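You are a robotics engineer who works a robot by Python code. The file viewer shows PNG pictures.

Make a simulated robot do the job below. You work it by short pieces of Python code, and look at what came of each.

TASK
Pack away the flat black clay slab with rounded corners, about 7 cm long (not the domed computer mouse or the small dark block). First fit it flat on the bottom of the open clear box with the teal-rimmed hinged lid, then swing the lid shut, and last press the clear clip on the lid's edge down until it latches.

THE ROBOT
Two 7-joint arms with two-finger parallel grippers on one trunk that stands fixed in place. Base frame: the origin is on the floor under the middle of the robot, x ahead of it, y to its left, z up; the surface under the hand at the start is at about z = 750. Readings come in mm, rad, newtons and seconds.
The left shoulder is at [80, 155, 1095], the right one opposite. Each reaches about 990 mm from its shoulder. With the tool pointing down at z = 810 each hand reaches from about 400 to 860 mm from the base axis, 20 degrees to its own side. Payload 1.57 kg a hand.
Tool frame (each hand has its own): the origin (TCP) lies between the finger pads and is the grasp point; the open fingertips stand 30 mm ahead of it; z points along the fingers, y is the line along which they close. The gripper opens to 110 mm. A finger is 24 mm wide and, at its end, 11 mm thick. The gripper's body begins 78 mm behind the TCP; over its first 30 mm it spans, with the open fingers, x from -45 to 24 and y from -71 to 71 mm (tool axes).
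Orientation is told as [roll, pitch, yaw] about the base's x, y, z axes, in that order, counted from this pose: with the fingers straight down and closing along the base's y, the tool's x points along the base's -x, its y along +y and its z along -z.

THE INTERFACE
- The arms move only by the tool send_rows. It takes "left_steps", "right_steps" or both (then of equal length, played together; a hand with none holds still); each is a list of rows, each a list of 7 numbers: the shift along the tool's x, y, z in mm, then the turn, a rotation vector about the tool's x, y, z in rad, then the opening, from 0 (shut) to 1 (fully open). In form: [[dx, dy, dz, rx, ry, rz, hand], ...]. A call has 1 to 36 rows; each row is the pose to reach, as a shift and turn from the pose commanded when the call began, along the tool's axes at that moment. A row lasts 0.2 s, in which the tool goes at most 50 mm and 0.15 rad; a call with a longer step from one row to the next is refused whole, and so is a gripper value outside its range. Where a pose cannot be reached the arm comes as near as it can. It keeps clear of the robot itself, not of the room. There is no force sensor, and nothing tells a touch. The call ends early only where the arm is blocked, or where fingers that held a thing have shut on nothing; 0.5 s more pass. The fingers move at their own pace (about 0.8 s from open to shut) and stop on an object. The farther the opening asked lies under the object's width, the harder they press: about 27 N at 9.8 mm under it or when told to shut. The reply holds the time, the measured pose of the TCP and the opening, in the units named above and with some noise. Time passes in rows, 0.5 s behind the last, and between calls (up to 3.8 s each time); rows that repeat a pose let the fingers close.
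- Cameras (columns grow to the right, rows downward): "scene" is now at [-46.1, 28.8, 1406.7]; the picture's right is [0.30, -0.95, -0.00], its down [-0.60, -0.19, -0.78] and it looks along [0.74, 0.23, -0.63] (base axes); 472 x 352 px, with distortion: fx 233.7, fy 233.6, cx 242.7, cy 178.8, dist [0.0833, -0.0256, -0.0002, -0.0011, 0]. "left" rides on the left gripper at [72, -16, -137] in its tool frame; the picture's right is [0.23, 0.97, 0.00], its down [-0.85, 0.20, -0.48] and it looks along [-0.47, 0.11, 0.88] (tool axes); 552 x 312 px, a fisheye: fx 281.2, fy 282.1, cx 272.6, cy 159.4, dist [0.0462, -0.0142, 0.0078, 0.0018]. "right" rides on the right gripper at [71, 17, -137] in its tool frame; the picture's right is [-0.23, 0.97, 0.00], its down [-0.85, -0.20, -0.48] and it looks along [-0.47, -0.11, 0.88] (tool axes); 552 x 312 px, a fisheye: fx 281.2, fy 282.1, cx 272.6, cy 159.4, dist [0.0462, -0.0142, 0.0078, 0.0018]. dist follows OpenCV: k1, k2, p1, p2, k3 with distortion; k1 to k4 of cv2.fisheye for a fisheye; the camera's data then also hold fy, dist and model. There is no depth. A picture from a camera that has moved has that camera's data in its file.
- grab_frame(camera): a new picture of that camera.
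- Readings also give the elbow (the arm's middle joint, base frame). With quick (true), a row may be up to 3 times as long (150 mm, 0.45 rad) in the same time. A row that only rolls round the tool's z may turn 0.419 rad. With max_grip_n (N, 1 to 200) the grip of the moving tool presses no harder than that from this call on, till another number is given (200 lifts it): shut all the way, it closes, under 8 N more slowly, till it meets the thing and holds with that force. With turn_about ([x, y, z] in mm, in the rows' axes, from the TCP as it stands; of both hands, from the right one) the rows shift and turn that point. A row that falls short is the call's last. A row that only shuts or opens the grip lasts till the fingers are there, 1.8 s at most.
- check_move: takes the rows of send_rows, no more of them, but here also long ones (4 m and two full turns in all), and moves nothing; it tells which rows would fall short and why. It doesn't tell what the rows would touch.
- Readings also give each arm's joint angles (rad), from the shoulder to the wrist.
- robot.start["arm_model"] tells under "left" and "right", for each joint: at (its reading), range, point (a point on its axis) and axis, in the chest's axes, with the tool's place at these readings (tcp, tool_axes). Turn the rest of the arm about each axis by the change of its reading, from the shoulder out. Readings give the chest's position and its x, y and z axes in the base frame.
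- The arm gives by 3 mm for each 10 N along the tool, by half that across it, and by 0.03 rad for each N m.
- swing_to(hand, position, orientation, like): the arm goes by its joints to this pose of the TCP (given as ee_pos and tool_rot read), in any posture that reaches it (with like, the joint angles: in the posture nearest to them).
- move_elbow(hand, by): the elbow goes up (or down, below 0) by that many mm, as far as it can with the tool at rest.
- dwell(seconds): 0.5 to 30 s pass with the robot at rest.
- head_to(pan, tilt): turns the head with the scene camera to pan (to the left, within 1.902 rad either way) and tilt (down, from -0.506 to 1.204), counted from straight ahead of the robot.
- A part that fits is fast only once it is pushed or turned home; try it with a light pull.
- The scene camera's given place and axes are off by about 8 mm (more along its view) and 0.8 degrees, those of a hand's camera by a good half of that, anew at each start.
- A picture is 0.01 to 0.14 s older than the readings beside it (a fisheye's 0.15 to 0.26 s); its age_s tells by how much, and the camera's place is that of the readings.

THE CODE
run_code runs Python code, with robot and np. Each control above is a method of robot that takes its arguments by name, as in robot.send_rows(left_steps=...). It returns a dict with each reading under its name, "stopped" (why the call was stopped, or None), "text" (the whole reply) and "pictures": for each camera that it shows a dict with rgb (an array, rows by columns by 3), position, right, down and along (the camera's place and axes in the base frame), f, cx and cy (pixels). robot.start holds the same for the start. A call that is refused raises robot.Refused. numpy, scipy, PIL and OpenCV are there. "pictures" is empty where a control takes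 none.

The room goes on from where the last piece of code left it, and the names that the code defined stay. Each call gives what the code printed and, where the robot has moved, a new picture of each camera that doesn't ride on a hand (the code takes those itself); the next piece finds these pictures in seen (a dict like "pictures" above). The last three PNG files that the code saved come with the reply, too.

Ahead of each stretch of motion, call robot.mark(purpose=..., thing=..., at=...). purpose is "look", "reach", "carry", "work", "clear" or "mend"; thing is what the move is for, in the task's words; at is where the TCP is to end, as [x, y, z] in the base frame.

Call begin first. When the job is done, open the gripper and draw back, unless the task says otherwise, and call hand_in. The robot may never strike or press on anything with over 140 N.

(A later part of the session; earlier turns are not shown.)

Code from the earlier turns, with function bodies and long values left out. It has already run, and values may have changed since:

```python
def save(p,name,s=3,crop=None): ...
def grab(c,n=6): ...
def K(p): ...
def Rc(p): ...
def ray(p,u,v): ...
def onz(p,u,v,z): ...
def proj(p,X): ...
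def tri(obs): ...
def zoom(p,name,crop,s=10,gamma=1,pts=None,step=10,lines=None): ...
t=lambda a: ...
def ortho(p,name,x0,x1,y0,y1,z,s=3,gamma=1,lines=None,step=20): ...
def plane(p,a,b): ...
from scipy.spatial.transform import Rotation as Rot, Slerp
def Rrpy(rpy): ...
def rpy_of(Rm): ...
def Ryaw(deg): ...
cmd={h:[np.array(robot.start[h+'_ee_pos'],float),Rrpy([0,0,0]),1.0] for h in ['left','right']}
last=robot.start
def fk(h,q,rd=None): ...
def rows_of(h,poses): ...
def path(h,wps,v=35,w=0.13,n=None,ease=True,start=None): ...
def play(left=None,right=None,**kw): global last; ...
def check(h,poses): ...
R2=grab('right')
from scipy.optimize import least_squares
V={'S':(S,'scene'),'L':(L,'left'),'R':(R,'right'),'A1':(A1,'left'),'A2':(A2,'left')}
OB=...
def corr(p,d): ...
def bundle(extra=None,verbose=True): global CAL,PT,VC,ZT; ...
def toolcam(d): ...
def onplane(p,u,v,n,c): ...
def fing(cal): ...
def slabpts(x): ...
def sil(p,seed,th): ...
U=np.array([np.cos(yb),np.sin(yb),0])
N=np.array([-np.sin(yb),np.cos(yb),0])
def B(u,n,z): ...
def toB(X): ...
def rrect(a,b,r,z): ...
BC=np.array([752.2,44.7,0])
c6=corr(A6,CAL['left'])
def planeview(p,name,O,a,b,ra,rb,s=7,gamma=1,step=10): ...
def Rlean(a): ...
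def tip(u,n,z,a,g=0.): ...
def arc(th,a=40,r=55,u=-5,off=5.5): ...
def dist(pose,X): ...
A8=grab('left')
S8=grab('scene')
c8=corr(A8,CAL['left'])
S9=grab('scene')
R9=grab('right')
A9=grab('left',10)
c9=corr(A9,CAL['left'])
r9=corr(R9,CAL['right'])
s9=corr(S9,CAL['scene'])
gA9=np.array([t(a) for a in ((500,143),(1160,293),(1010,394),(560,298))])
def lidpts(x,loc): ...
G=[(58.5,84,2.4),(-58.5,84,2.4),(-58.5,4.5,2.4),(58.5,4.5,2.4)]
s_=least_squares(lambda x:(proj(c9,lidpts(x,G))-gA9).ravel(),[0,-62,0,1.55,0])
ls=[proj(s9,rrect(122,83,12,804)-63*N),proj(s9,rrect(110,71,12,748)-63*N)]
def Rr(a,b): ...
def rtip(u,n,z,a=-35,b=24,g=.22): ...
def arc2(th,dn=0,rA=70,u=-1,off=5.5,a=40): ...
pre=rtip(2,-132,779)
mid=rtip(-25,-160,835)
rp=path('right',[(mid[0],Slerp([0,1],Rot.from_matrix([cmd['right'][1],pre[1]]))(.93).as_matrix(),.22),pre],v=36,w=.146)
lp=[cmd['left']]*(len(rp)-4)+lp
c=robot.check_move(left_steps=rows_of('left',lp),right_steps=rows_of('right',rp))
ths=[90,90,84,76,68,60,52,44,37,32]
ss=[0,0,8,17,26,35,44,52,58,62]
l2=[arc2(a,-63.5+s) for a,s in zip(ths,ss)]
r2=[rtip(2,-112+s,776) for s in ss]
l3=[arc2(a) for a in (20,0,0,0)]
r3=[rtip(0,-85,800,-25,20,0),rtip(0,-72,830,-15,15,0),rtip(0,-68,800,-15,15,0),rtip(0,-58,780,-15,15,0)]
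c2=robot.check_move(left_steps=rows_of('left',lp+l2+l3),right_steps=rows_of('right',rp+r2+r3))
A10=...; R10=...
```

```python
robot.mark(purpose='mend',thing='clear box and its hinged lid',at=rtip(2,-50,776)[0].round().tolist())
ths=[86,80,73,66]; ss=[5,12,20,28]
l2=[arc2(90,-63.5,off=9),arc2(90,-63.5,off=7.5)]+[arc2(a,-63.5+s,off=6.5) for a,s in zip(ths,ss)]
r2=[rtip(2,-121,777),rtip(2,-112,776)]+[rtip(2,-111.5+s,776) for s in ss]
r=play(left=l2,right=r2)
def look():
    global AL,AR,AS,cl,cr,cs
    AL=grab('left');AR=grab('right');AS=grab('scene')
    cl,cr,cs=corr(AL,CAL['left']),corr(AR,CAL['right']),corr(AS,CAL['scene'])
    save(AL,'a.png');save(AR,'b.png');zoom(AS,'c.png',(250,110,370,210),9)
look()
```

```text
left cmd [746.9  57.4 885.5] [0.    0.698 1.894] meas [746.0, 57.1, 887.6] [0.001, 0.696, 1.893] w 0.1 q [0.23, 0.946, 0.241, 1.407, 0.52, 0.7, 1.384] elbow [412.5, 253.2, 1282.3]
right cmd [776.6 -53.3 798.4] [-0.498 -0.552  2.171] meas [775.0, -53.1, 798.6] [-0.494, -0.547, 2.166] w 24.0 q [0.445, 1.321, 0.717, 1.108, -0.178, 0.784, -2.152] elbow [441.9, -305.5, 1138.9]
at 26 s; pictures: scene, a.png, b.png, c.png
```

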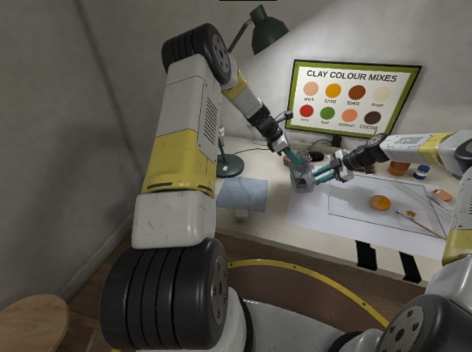

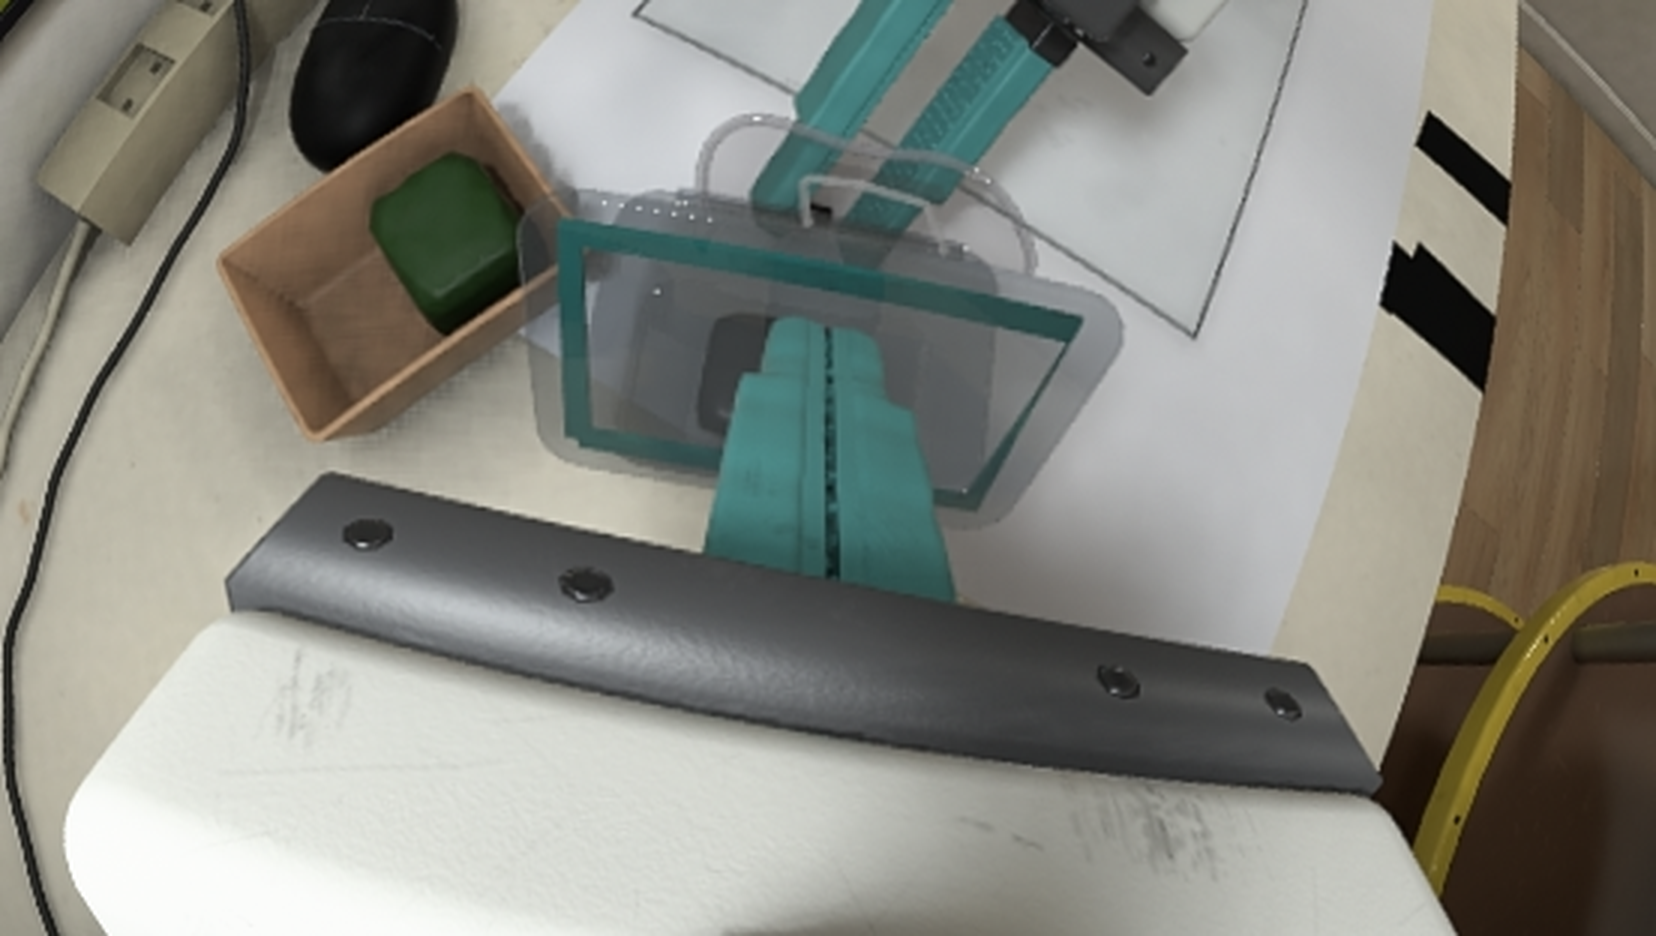

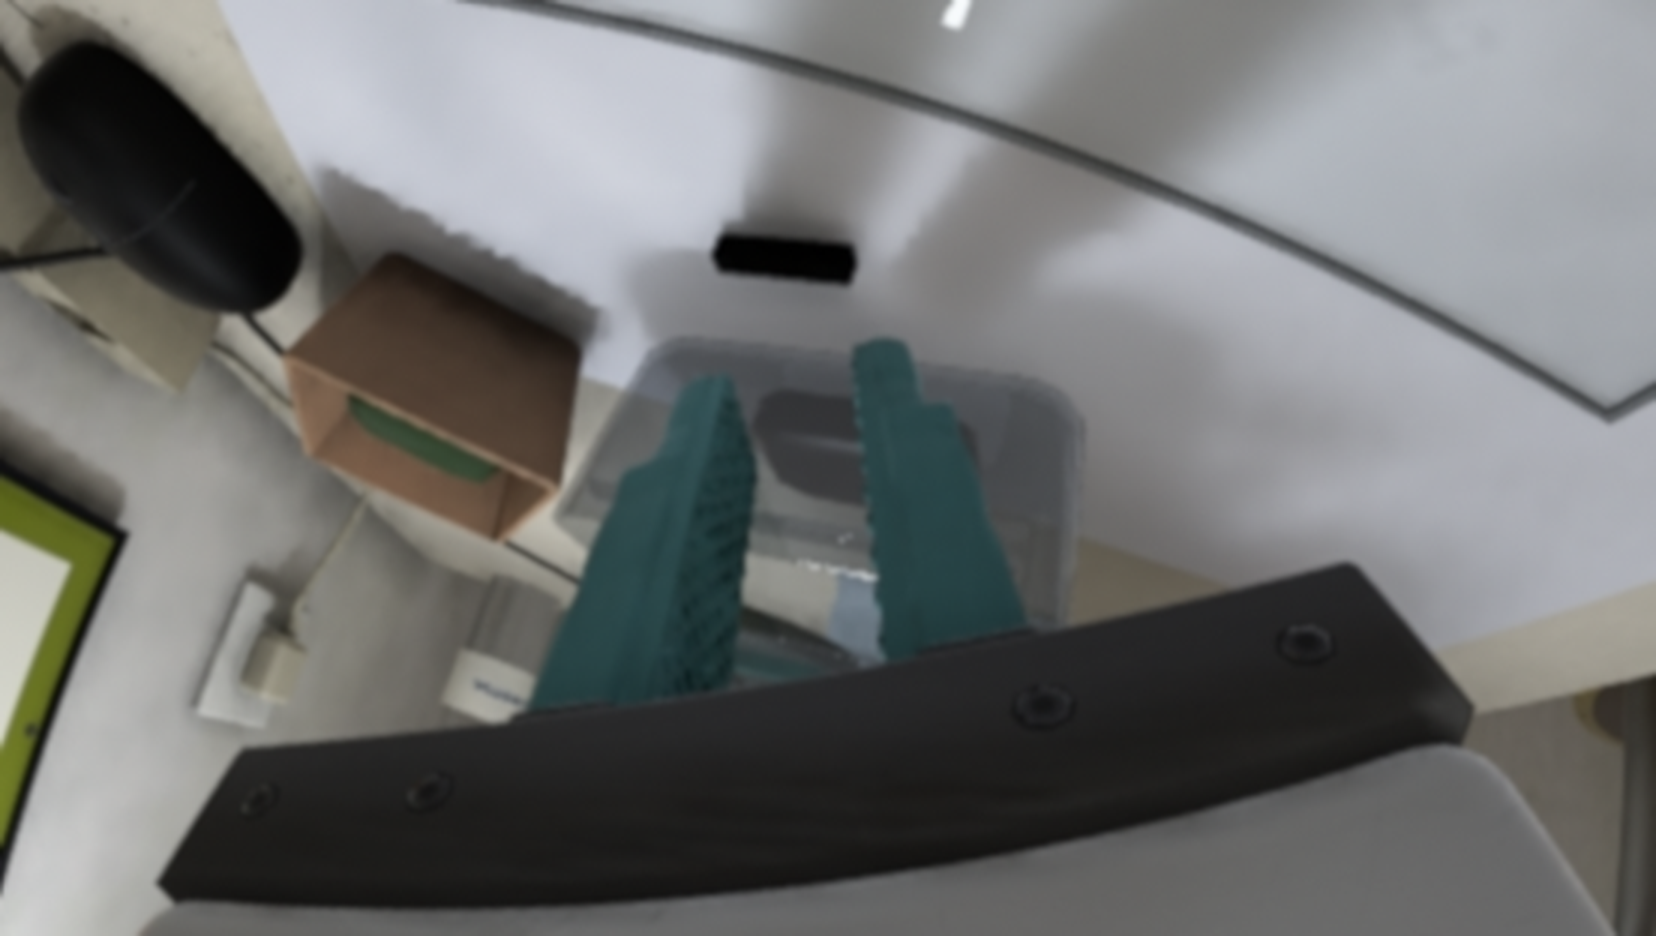

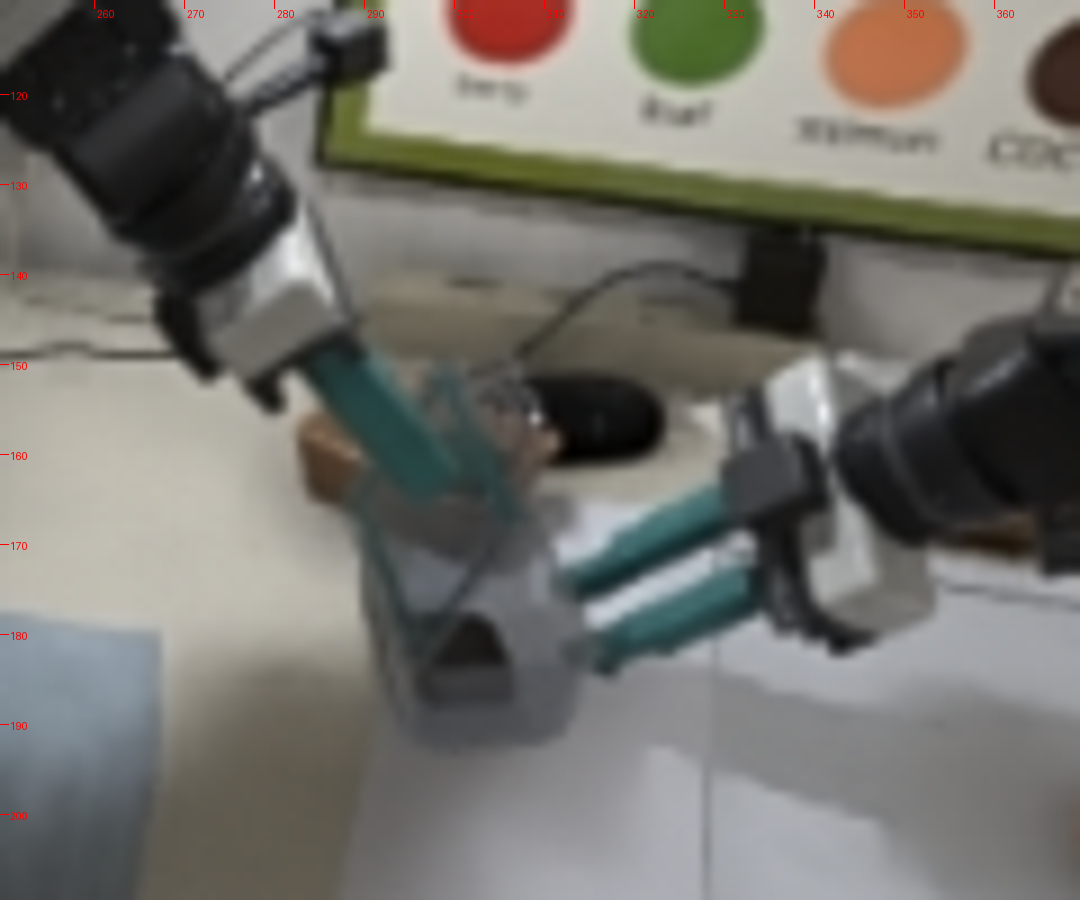

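```python
def fitlid(cam,pts,x0,idx=(0,1,2,3)):
    g=np.array([t(a) for a in pts]); Gs=[G[i] for i in idx]
    s_=least_squares(lambda x:np.r_[(proj(cam,lidpts(x,Gs))-g).ravel(),x[4]/2],x0); print('du,dn',s_.x[:2],'yaw,lid',np.degrees(s_.x[2:4]),'dz',s_.x[4],s_.fun); return s_.x
x=fitlid(cl,((560,219),(1084,316),(977,512),(567,444)),[0,-35,0,1.1,0])
assert abs(x[1]+35)<6 and abs(np.degrees(x[3])-66)<7
ths=[62,55,47,40,34,30]; ss=[32,40,48,55,59,61]
r=play(left=[arc2(a,-63.5+s,off=6) for a,s in zip(ths,ss)],right=[rtip(2,-111.5+s,776) for s in ss])
look()
```

```text
du,dn [ -1.992 -35.703] yaw,lid [ 2.937 64.667] dz -1.151436596454567 [-0.477 -0.579  1.115  0.081 -1.656 -0.389  0.882  0.881 -0.576]
left cmd [746.9  57.5 862.2] [0.    0.698 1.894] meas [746.3, 56.8, 863.0] [0.001, 0.696, 1.893] w 0.1 q [0.255, 0.99, 0.272, 1.4, 0.494, 0.667, 1.377] elbow [421.1, 261.8, 1261.8]
right cmd [766.1 -22.  798.4] [-0.498 -0.552  2.171] meas [763.1, -21.0, 798.9] [-0.492, -0.549, 2.167] w 24.0 q [0.419, 1.302, 0.712, 1.183, -0.178, 0.71, -2.112] elbow [442.3, -297.5, 1149.3]
at 27 s; pictures: scene, a.png, b.png, c.png
```

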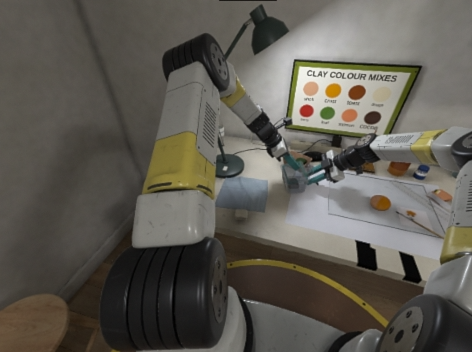

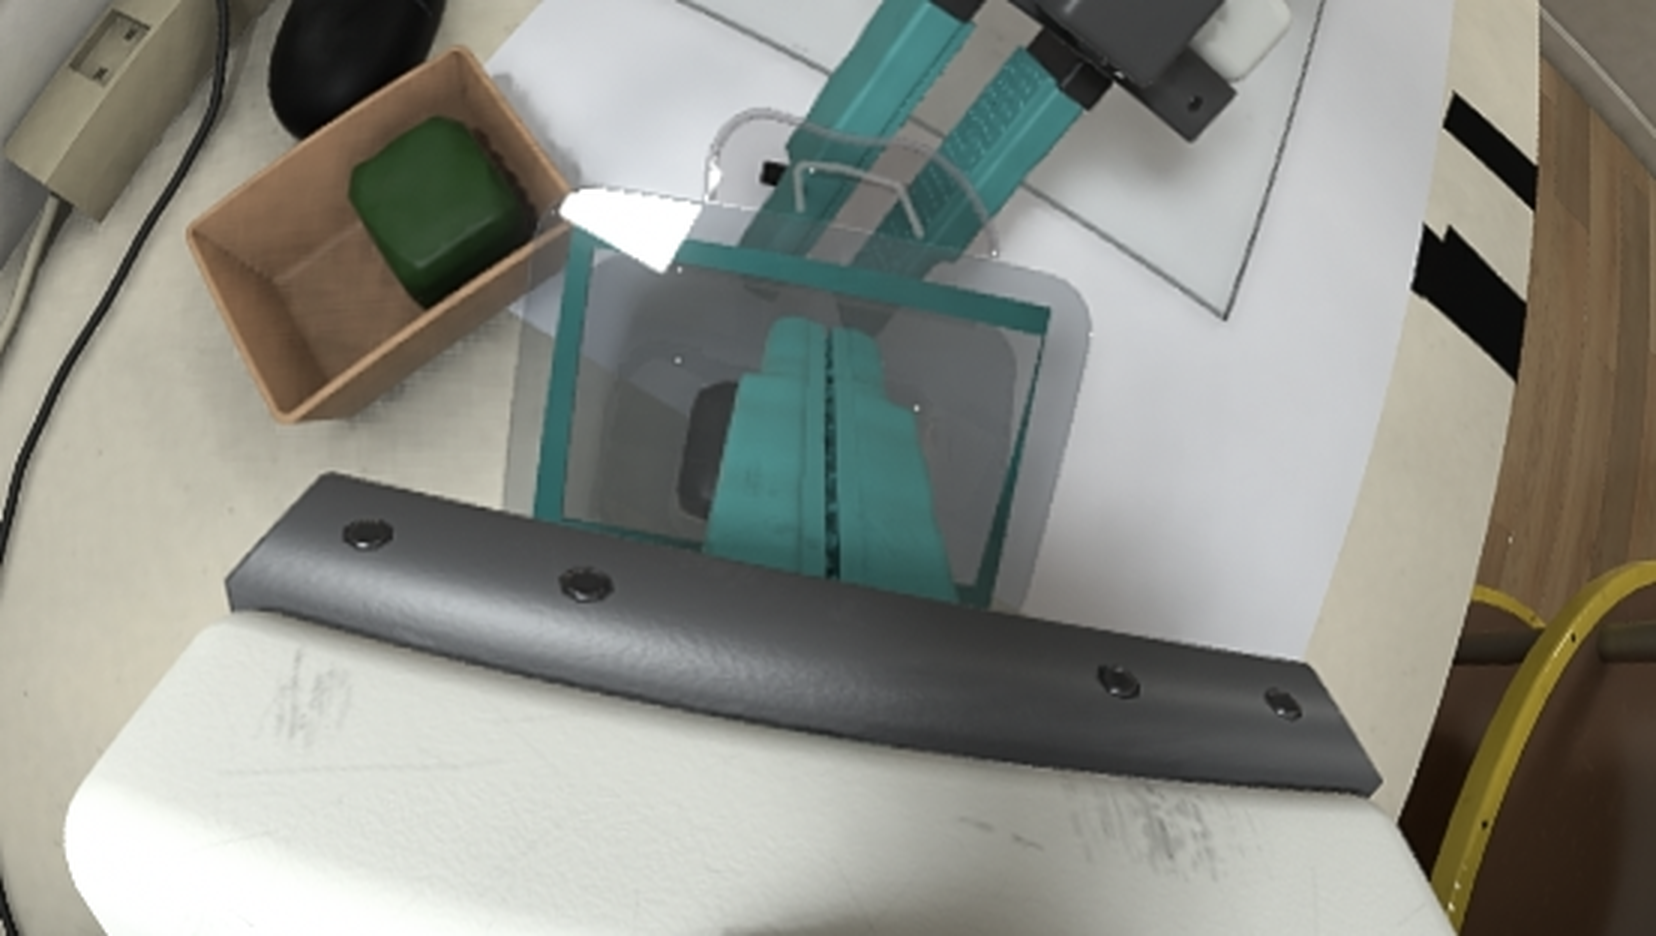

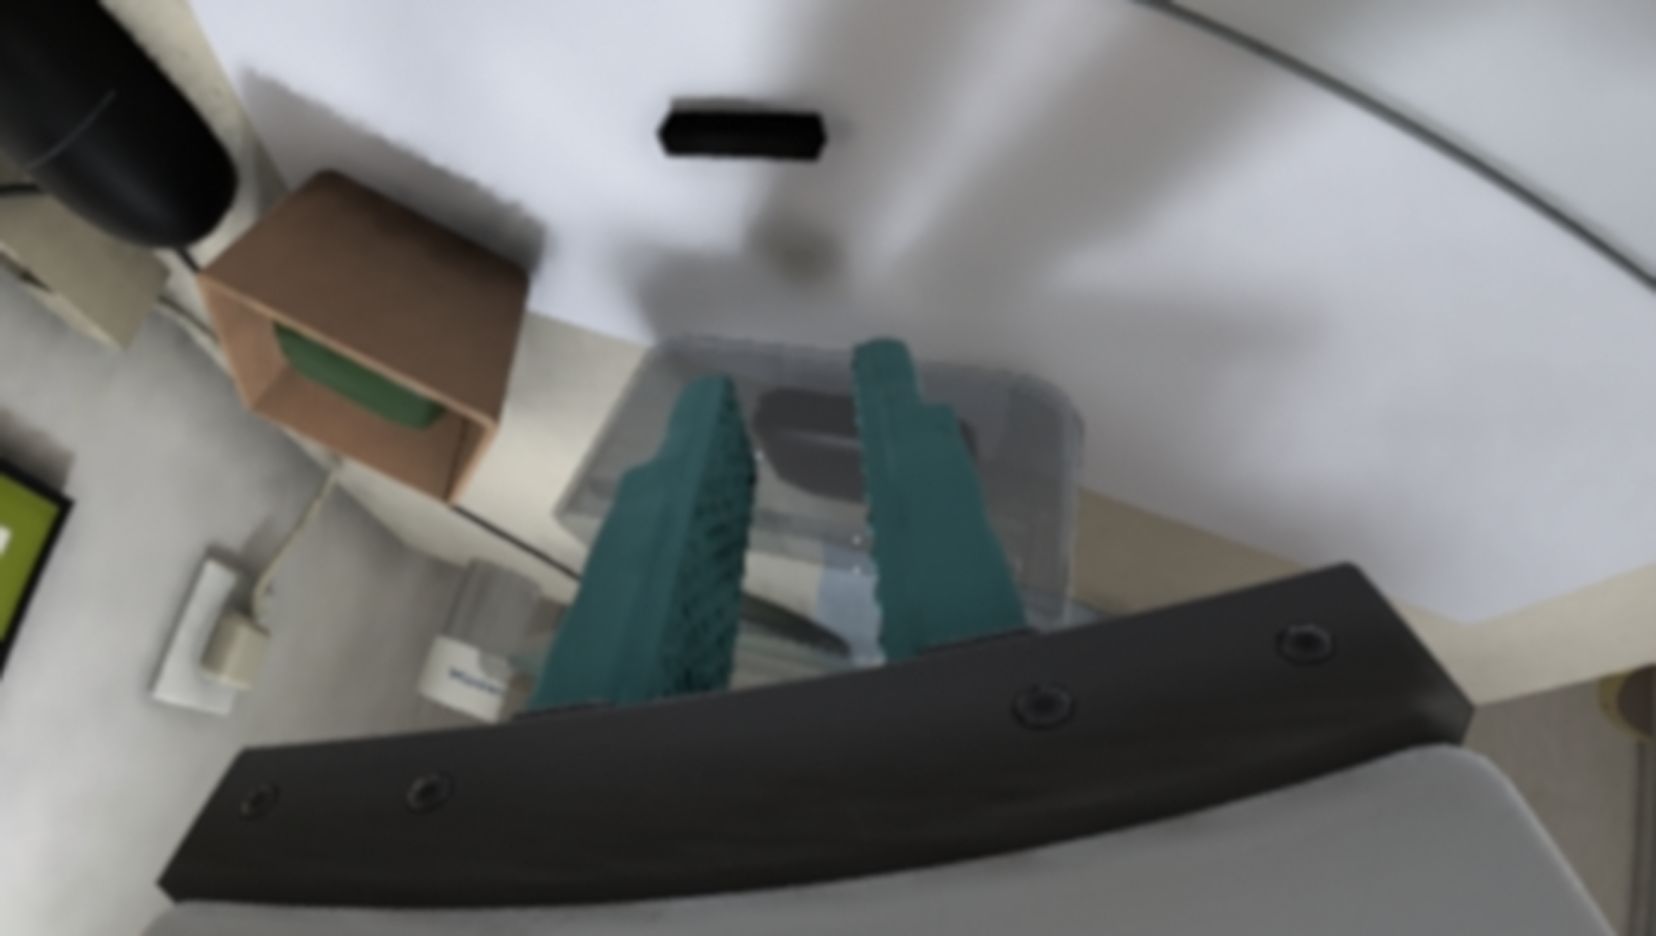

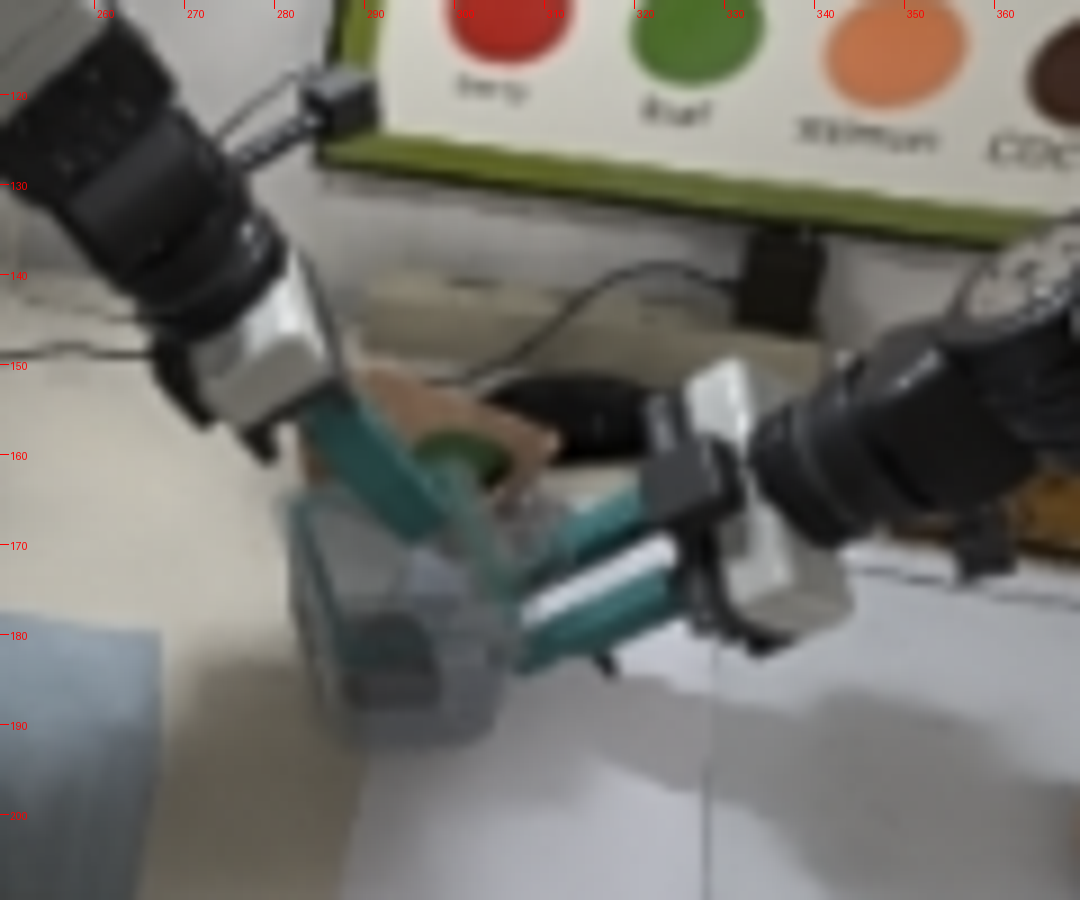

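```python
print('block',onz(cr,*t((660,132)),752),onz(cr,*t((826,134)),752))
dn=-2.5
rp=path('right',[rtip(1,-86,786,-32,20,0),rtip(-1,-104,812,-27,14,0),rtip(-3,-82,835,-22,8,0)],v=20)
for q in rp:q[2]=0.
lp=[arc2(a,dn,off=5.5) for a in (27,20,12,6,2)]+[arc2(0,dn,off=4.5)]
lp+= [lp[-1]]*(len(rp)-len(lp))
for q in rp: print(toB(q[0]+30*q[1][:,2]).round())
robot.mark(purpose='work',thing='teal-rimmed hinged lid',at=lp[-1][0].round().tolist())
r=play(left=lp,right=rp)
look()
```

```text
block [810.077 -44.606 752.   ] [779.648 -55.597 752.   ]
[  2. -61. 777.]
[  1. -78. 782.]
[  1. -91. 790.]
[  -0. -102.  805.]
[  -2. -103.  818.]
[ -3. -92. 830.]
[ -3. -82. 835.]
left cmd [749.9  48.5 837.6] [0.    0.698 1.894] meas [751.0, 47.5, 843.6] [0.002, 0.701, 1.893] w 0.1 q [0.248, 1.038, 0.278, 1.379, 0.499, 0.641, 1.36] elbow [427.3, 260.4, 1248.9]
right cmd [775.3 -45.9 862.5] [-0.15 -0.38  1.95] meas [775.2, -44.7, 864.9] [-0.152, -0.378, 1.949] w 0.0 q [0.197, 1.168, 0.504, 0.983, -0.251, 1.04, -1.782] elbow [450.0, -230.4, 1206.4]
at 29 s; pictures: scene, a.png, b.png, c.png
```

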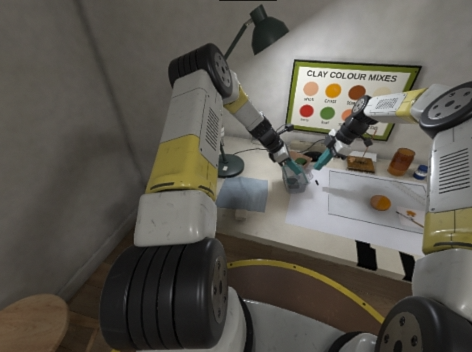

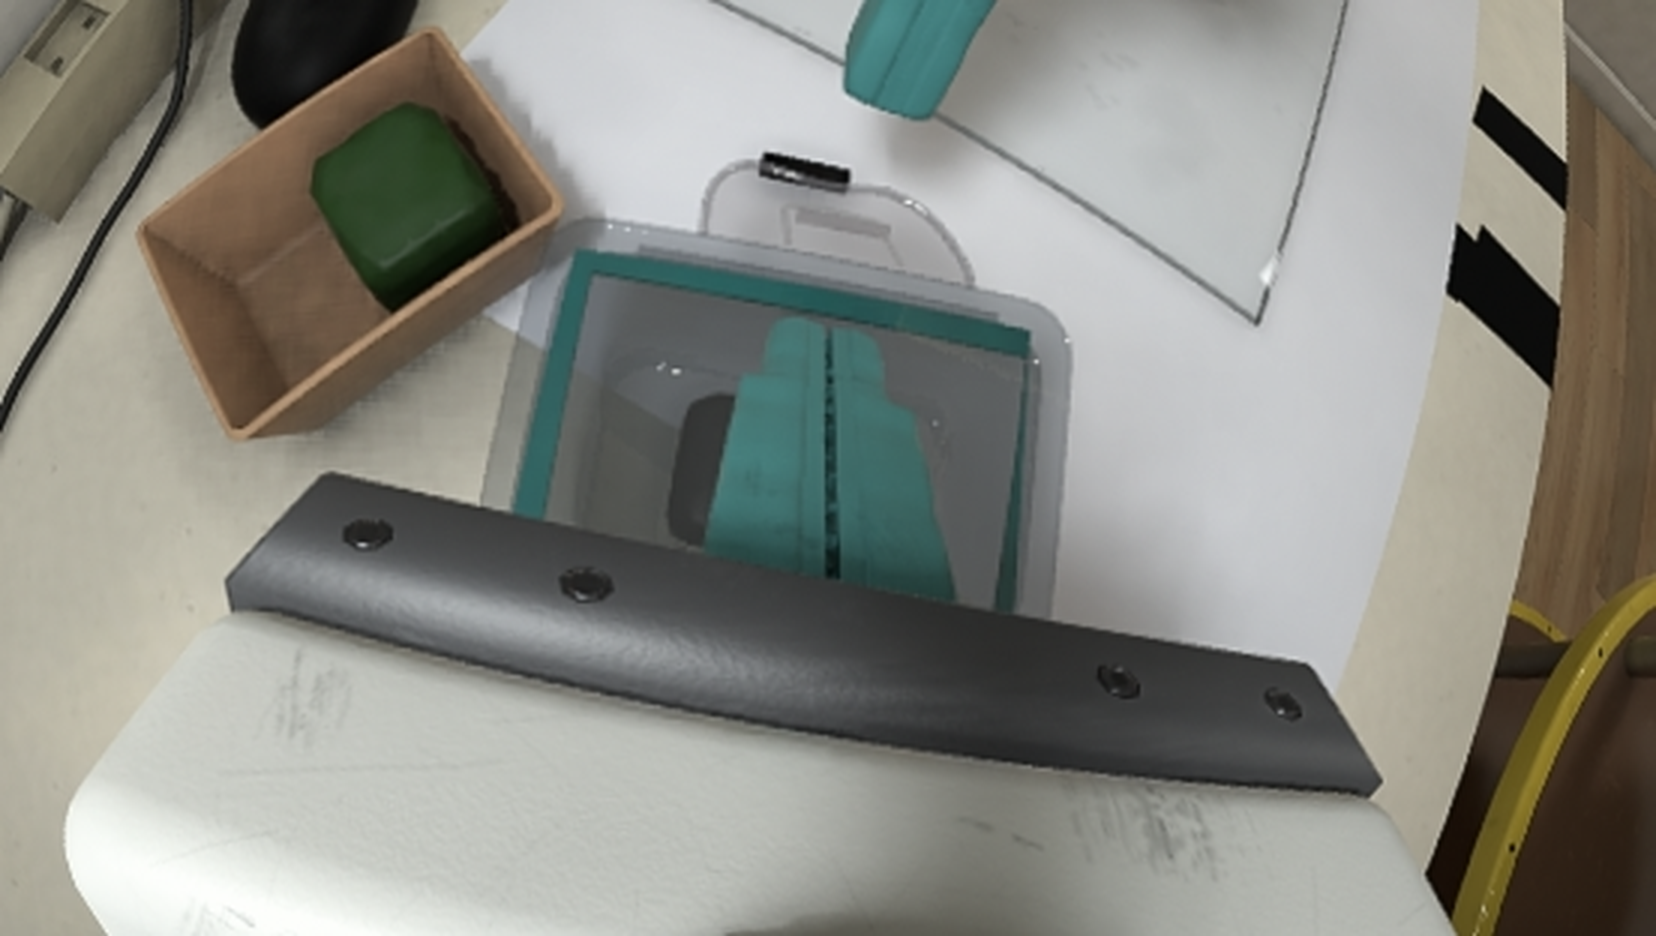

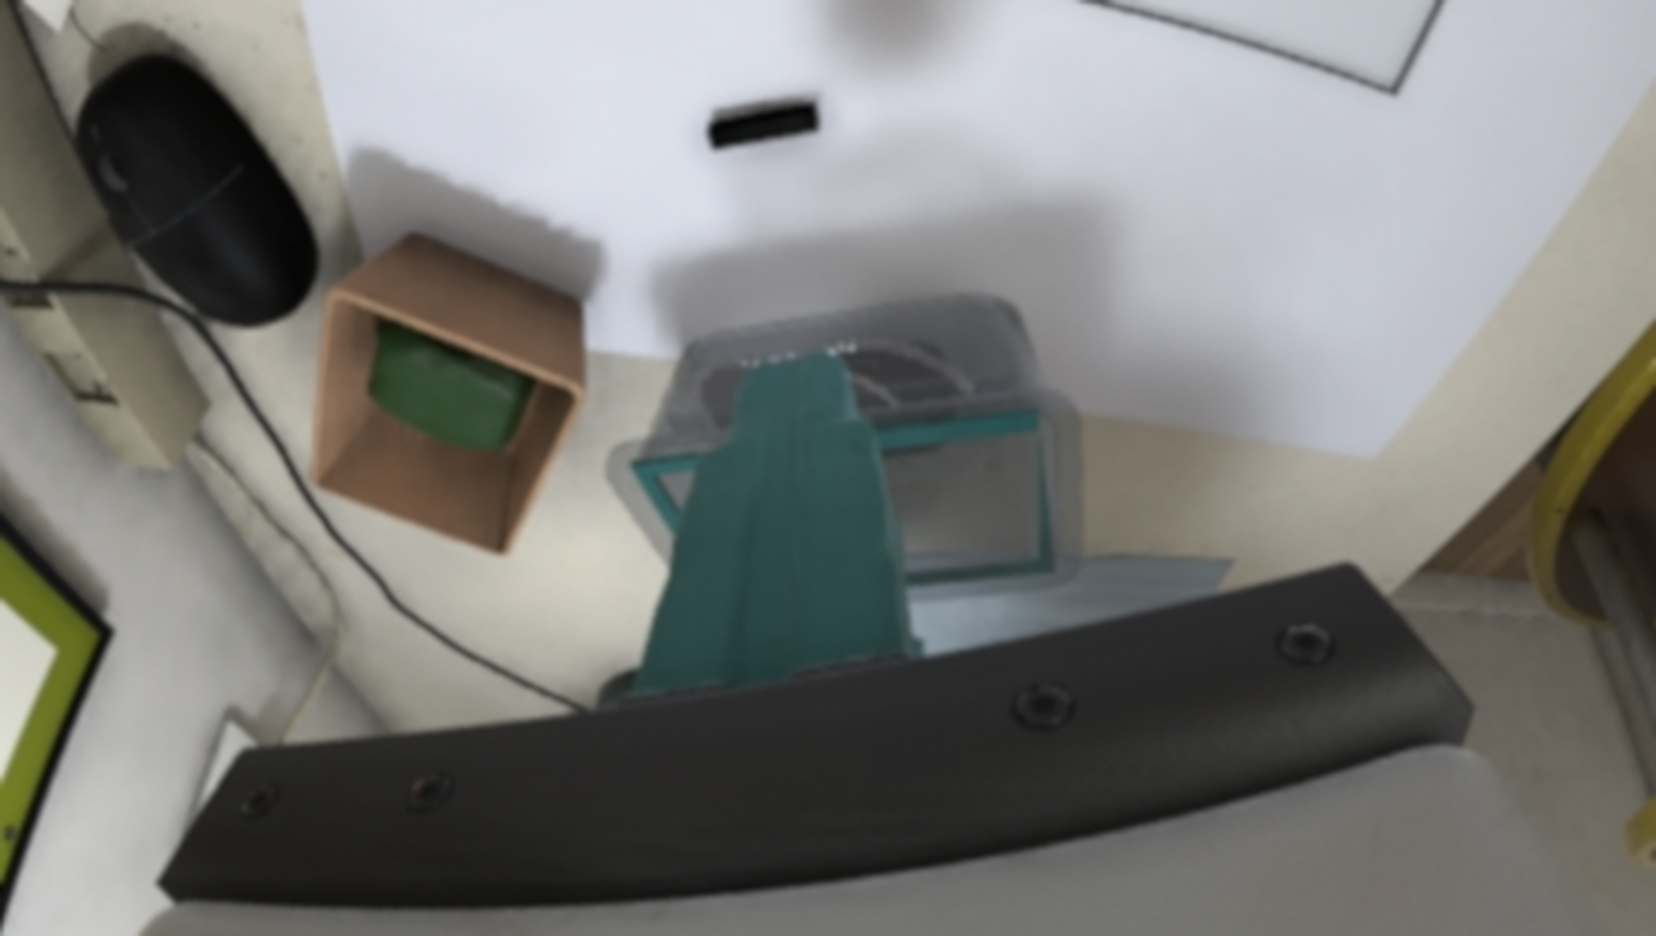

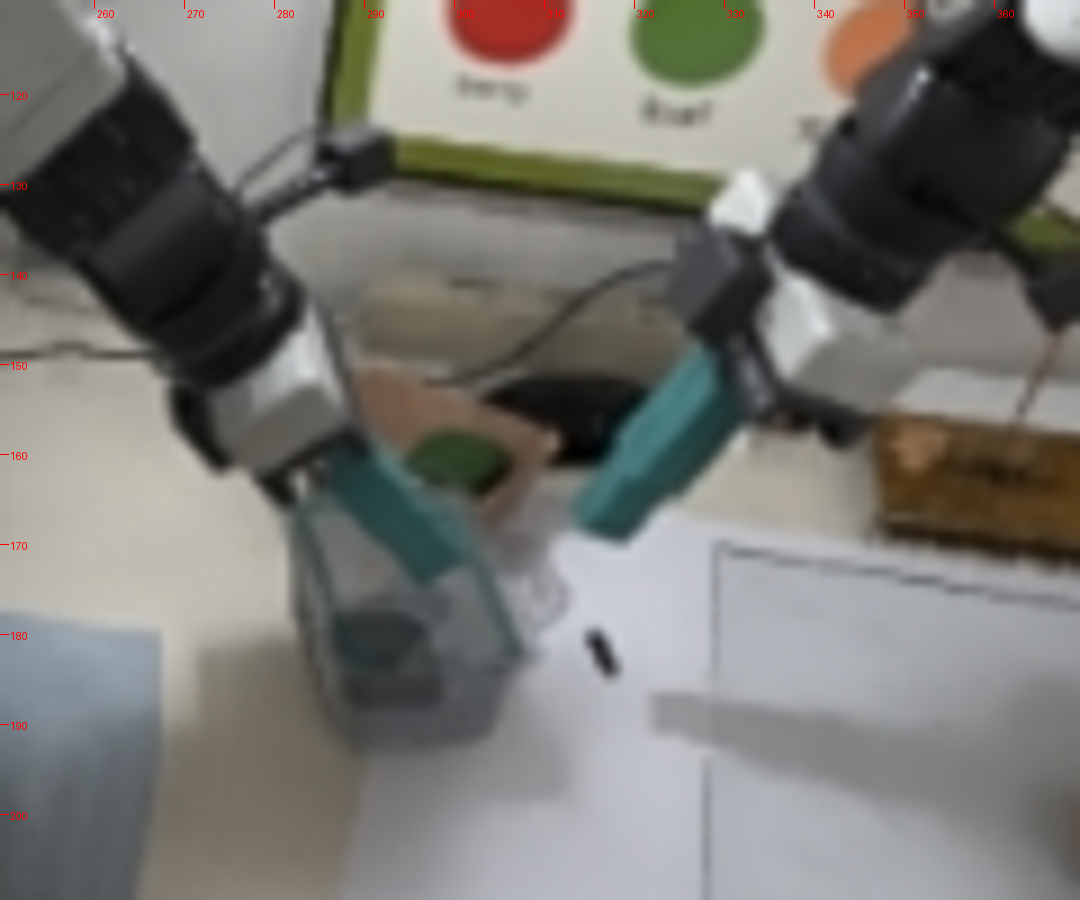

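```python
AL=grab('left',10);AR=grab('right',10)
V['A12']=(AL,'left');V['R12']=(AR,'right');V['R10']=(R10,'right');V['A10']=(A10,'left');V['A8']=(A8,'left')
OB['glass1'].update(A12=t((1257,322)),R12=t((1395,92)),R10=t((1500,500)),A10=t((1191,328)),A8=t((1207,131)))
OB['glass2'].update(R10=t((408,134)),A10=t((637,11)))
OB['paper'].update(R12=t((1376,457)),A8=t((1272,512)))
OB['cloth1'].update(R12=t((1234,561)))
OB['tray'].update(A12=t((236,438)),R12=t((506,555)),A10=t((320,428)))
OB['tray2']={'A12':t((430,29)),'R12':t((331,291)),'A10':t((475,82)),'R10':t((395,435))}
OB['tray3']={'A12':t((138,231)),'R12':t((314,483)),'A10':t((224,250)),'A5':t((132,108))}
OB['k1']={'A12':t((576,251)),'R12':t((630,462))}
OB['k2']={'A12':t((1031,329)),'R12':t((1037,410))}
bundle(fing,False)
cl,cr=VC['A12'],VC['R12']
print(toB(PT['k1']),toB(PT['k2']),'hinge-side near',toB(onz(cr,*t((1055,570)),PT['k2'][2])))
zoom(AL,'a.png',(180,35,370,135),8,gamma=1.2); zoom(AR,'b.png',(195,90,370,205),8)
planeview(cl,'c.png',B(0,0,809),-U,-N,(-80,80),(-10,90),s=8,gamma=1.3)
```

```text
{'scene': array([ 2.404,  3.255, 15.029, -0.003,  0.009,  0.004]), 'left': array([ 1.85 ,  7.332, -5.638, -0.009,  0.   , -0.005]), 'right': array([ 3.286, -3.189,  7.561,  0.001,  0.003, -0.002])} sd [0.656 0.792 0.907 2.345 1.687 2.063] zt 748.55343077502 0.8853693177381103 cost 42.93392349936447
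[ 60.613 -36.722 806.075] [-54.014 -42.512 807.493] hinge-side near [-59.398  35.249 807.493]
at 29 s; pictures: a.png, b.png, c.png
```

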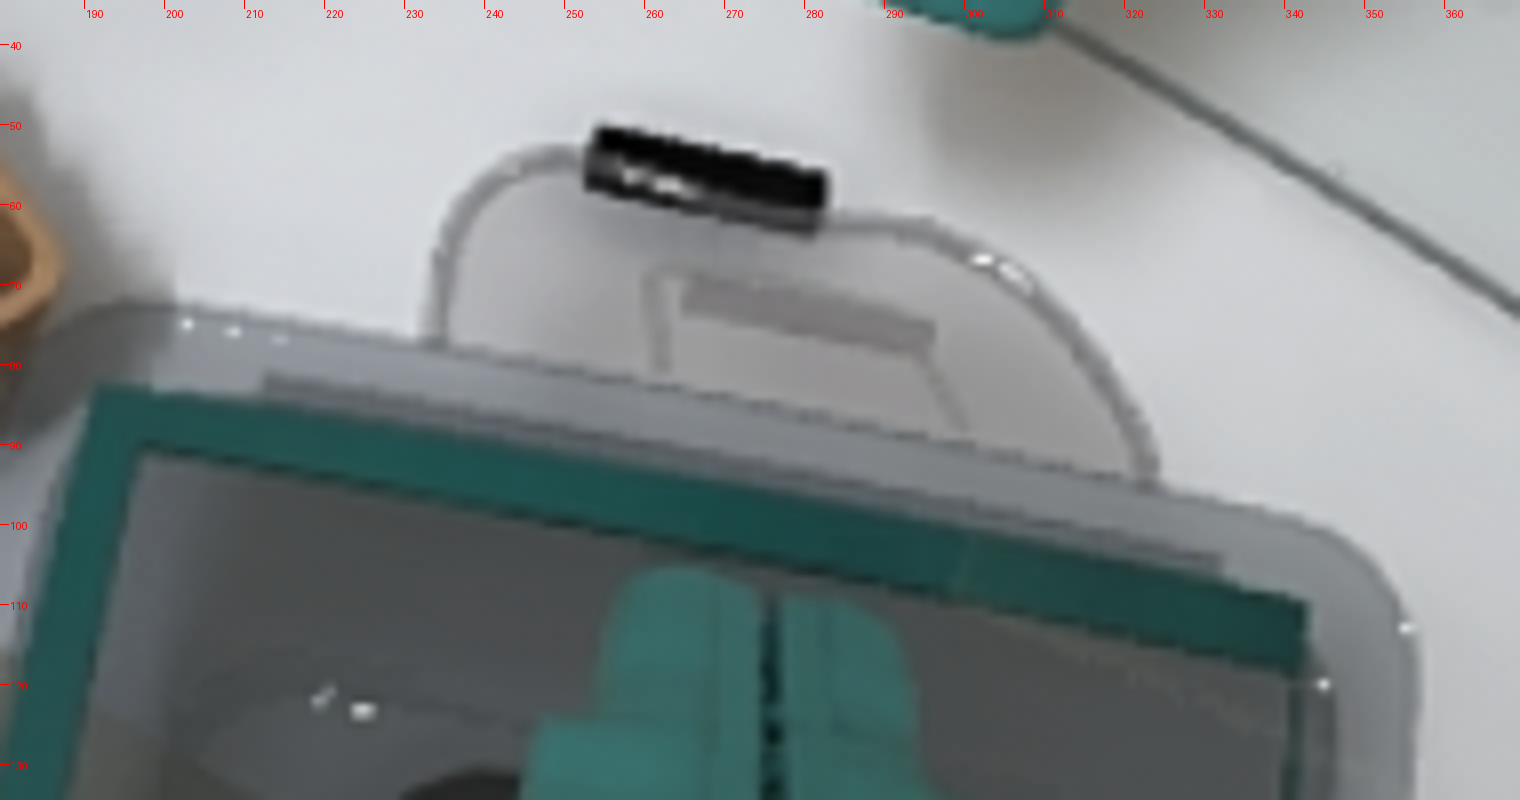

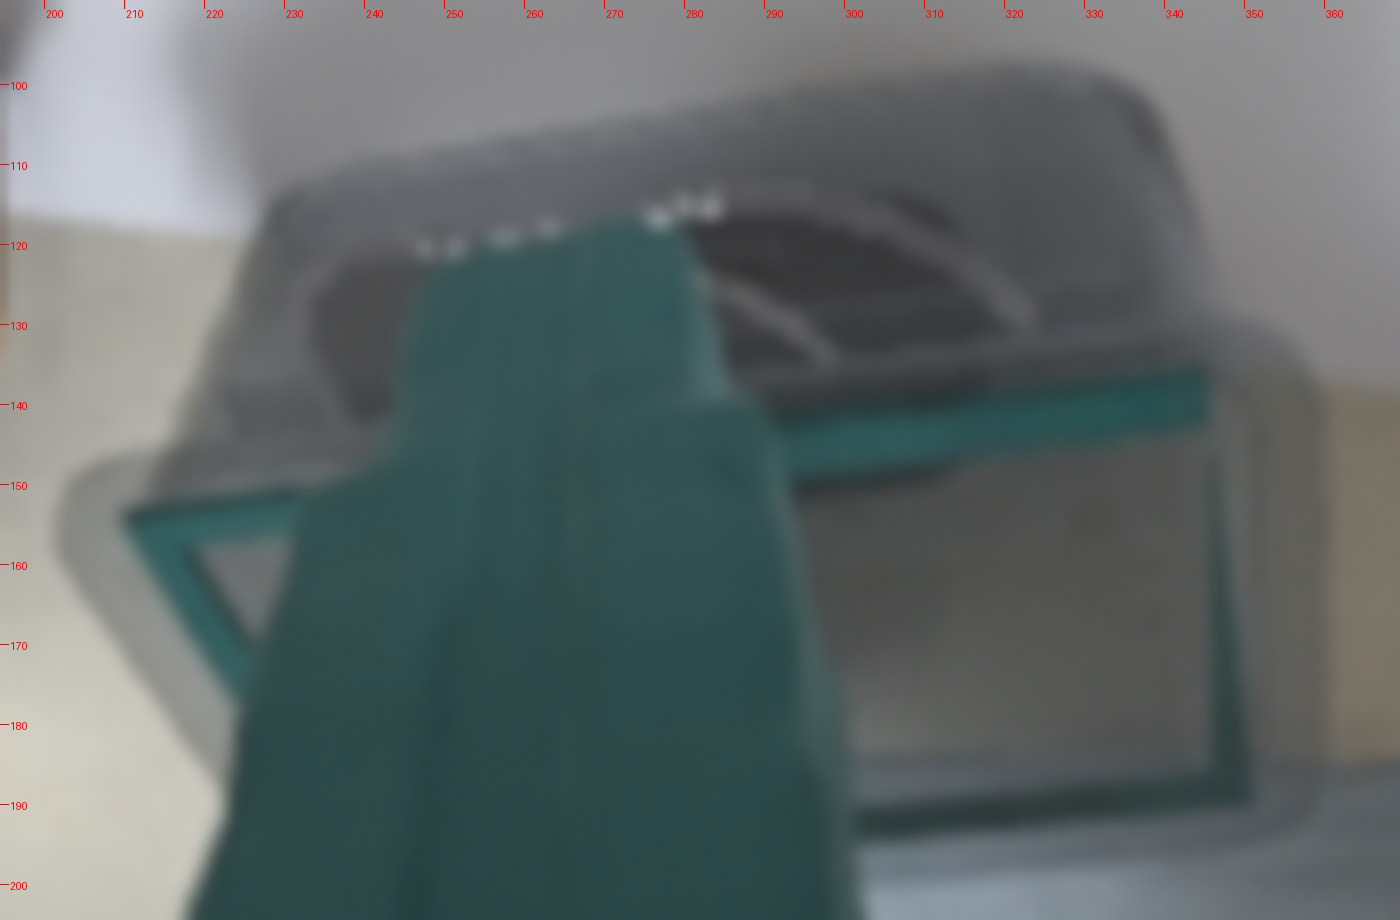

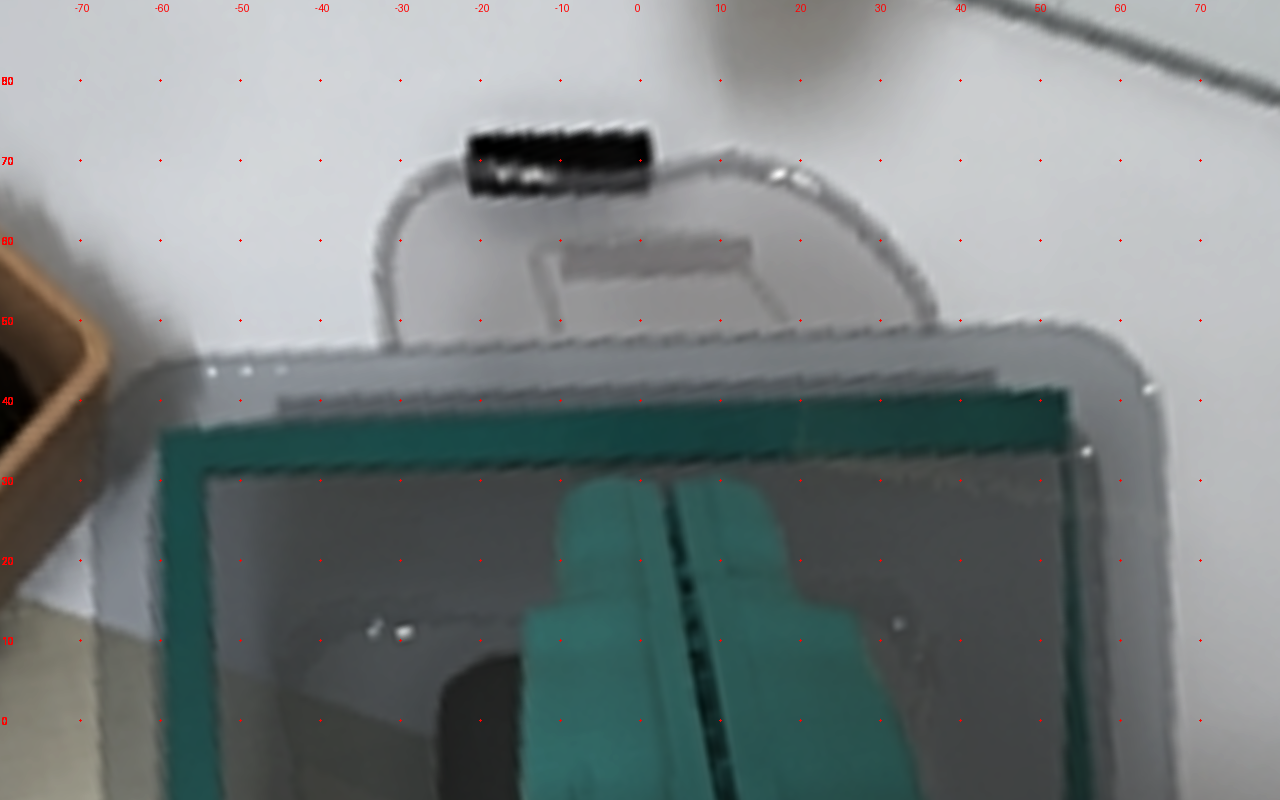

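```python
for nm,a,b in (('near root',(323,95),(323.5,130)),('far root',(233.5,77.5),(238,143)),('outer',(292,62.5),(286,114)),('rib',(300,88),(298.5,134)),('farcorner',(240,58.5),(234,124))):
    X,e=tri([(cl,*a),(cr,*b)]); print(nm,toB(X),e)
print(toB(cl['position']),toB(cr['position']))
print('right tip by readings',toB(np.array(last['right_ee_pos'])+30*cmd['right'][1][:,2]))
Rm=Rrpy(last['right_tool_rot']);p=np.array(last['right_ee_pos'])
q=[p+Rm@[a,b,30] for a,b in ((-11,-11),(-11,11),(11,11),(11,-11),(-11,-11))]
zoom(AL,'a.png',(260,0,350,60),10,lines=[proj(cl,q)])
print([toB(x) for x in q])
```

```text
near root [-37.299 -50.535 806.121] [array([0.4, 0.1]), array([-0.4, -0.1])]
far root [ 31.324 -47.235 807.242] [array([0.2, 0.1]), array([-0.2,  0. ])]
outer [-10.702 -71.214 806.327] [array([1.9, 0.8]), array([-2.3, -0.1])]
rib [-18.322 -50.654 807.839] [array([0.1, 0. ]), array([-0.1, -0. ])]
farcorner [ 29.877 -65.596 804.268] [array([0.9, 0.5]), array([-1. ,  0.1])]
[ 14.014  45.062 995.611] [ -39.095 -204.431  956.257]
right tip by readings [ -2.684 -80.84  837.355]
[array([  7.7  , -70.704, 842.947]), array([-14.081, -70.679, 839.851]), array([-12.95 , -91.095, 831.732]), array([  8.831, -91.12 , 834.828]), array([  7.7  , -70.704, 842.947])]
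at 29 s; pictures: a.png
```

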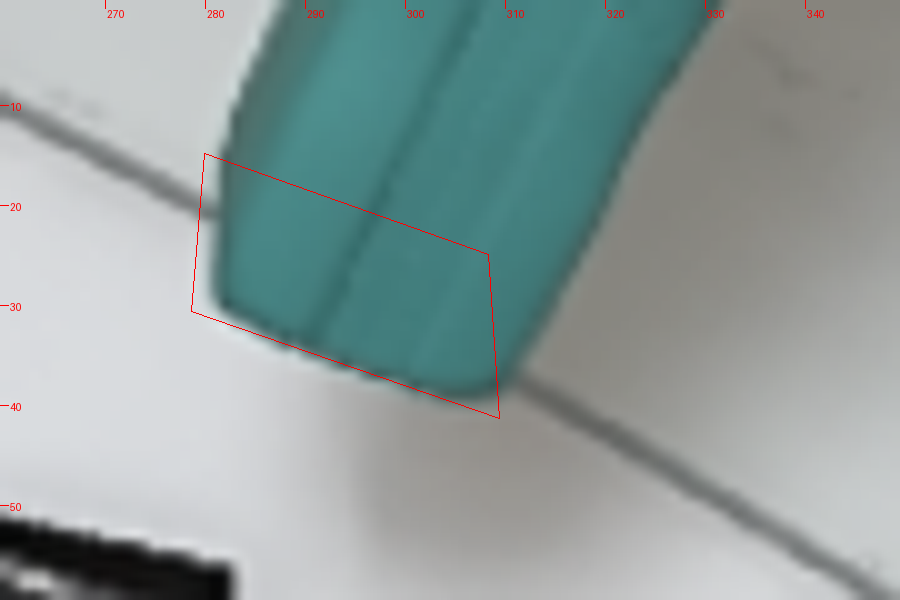

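```python
RC=Rot.from_rotvec([0,0,np.radians(2.8)]).as_matrix()@Rr(-22,6)
def corner(n,z,u=-2):
    return [B(u,n-.5,z-1.5)-RC@np.array([-11,0,30]),RC,0.]
rp=[corner(*a) for a in ((-67,833),(-63,821),(-62.5,811),(-63,803),(-60.5,797),(-55.5,793),(-51,791.5),(-48.5,791))]
robot.mark(purpose='work',thing='clear clip on the lid',at=rp[-1][0].round().tolist())
r=play(right=rp)
def cpos(): 
    return toB(np.array(last['right_ee_pos'])+Rrpy(last['right_tool_rot'])@np.array([-11,0,30]))
print('corner',cpos(),'left',r['left_ee_pos'])
look()
zoom(AL,'a.png',(180,35,370,135),8,gamma=1.2); zoom(AR,'b.png',(160,80,420,240),6)
planeview(cl,'c.png',B(0,0,809),-U,-N,(-80,80),(-10,90),s=8,gamma=1.3)
```

```text
right cmd [771.3 -23.3 813.1] [-0.113 -0.382  1.985] meas [772.5, -24.9, 813.5] [-0.11, -0.379, 1.986] w 0.0 q [0.148, 1.286, 0.489, 0.881, -0.271, 1.07, -1.815] elbow [466.6, -206.9, 1162.6]
corner [ -1.513 -50.979 789.867] left [751.0, 47.8, 843.6]
at 31 s; pictures: scene, a.png, b.png, c.png
```

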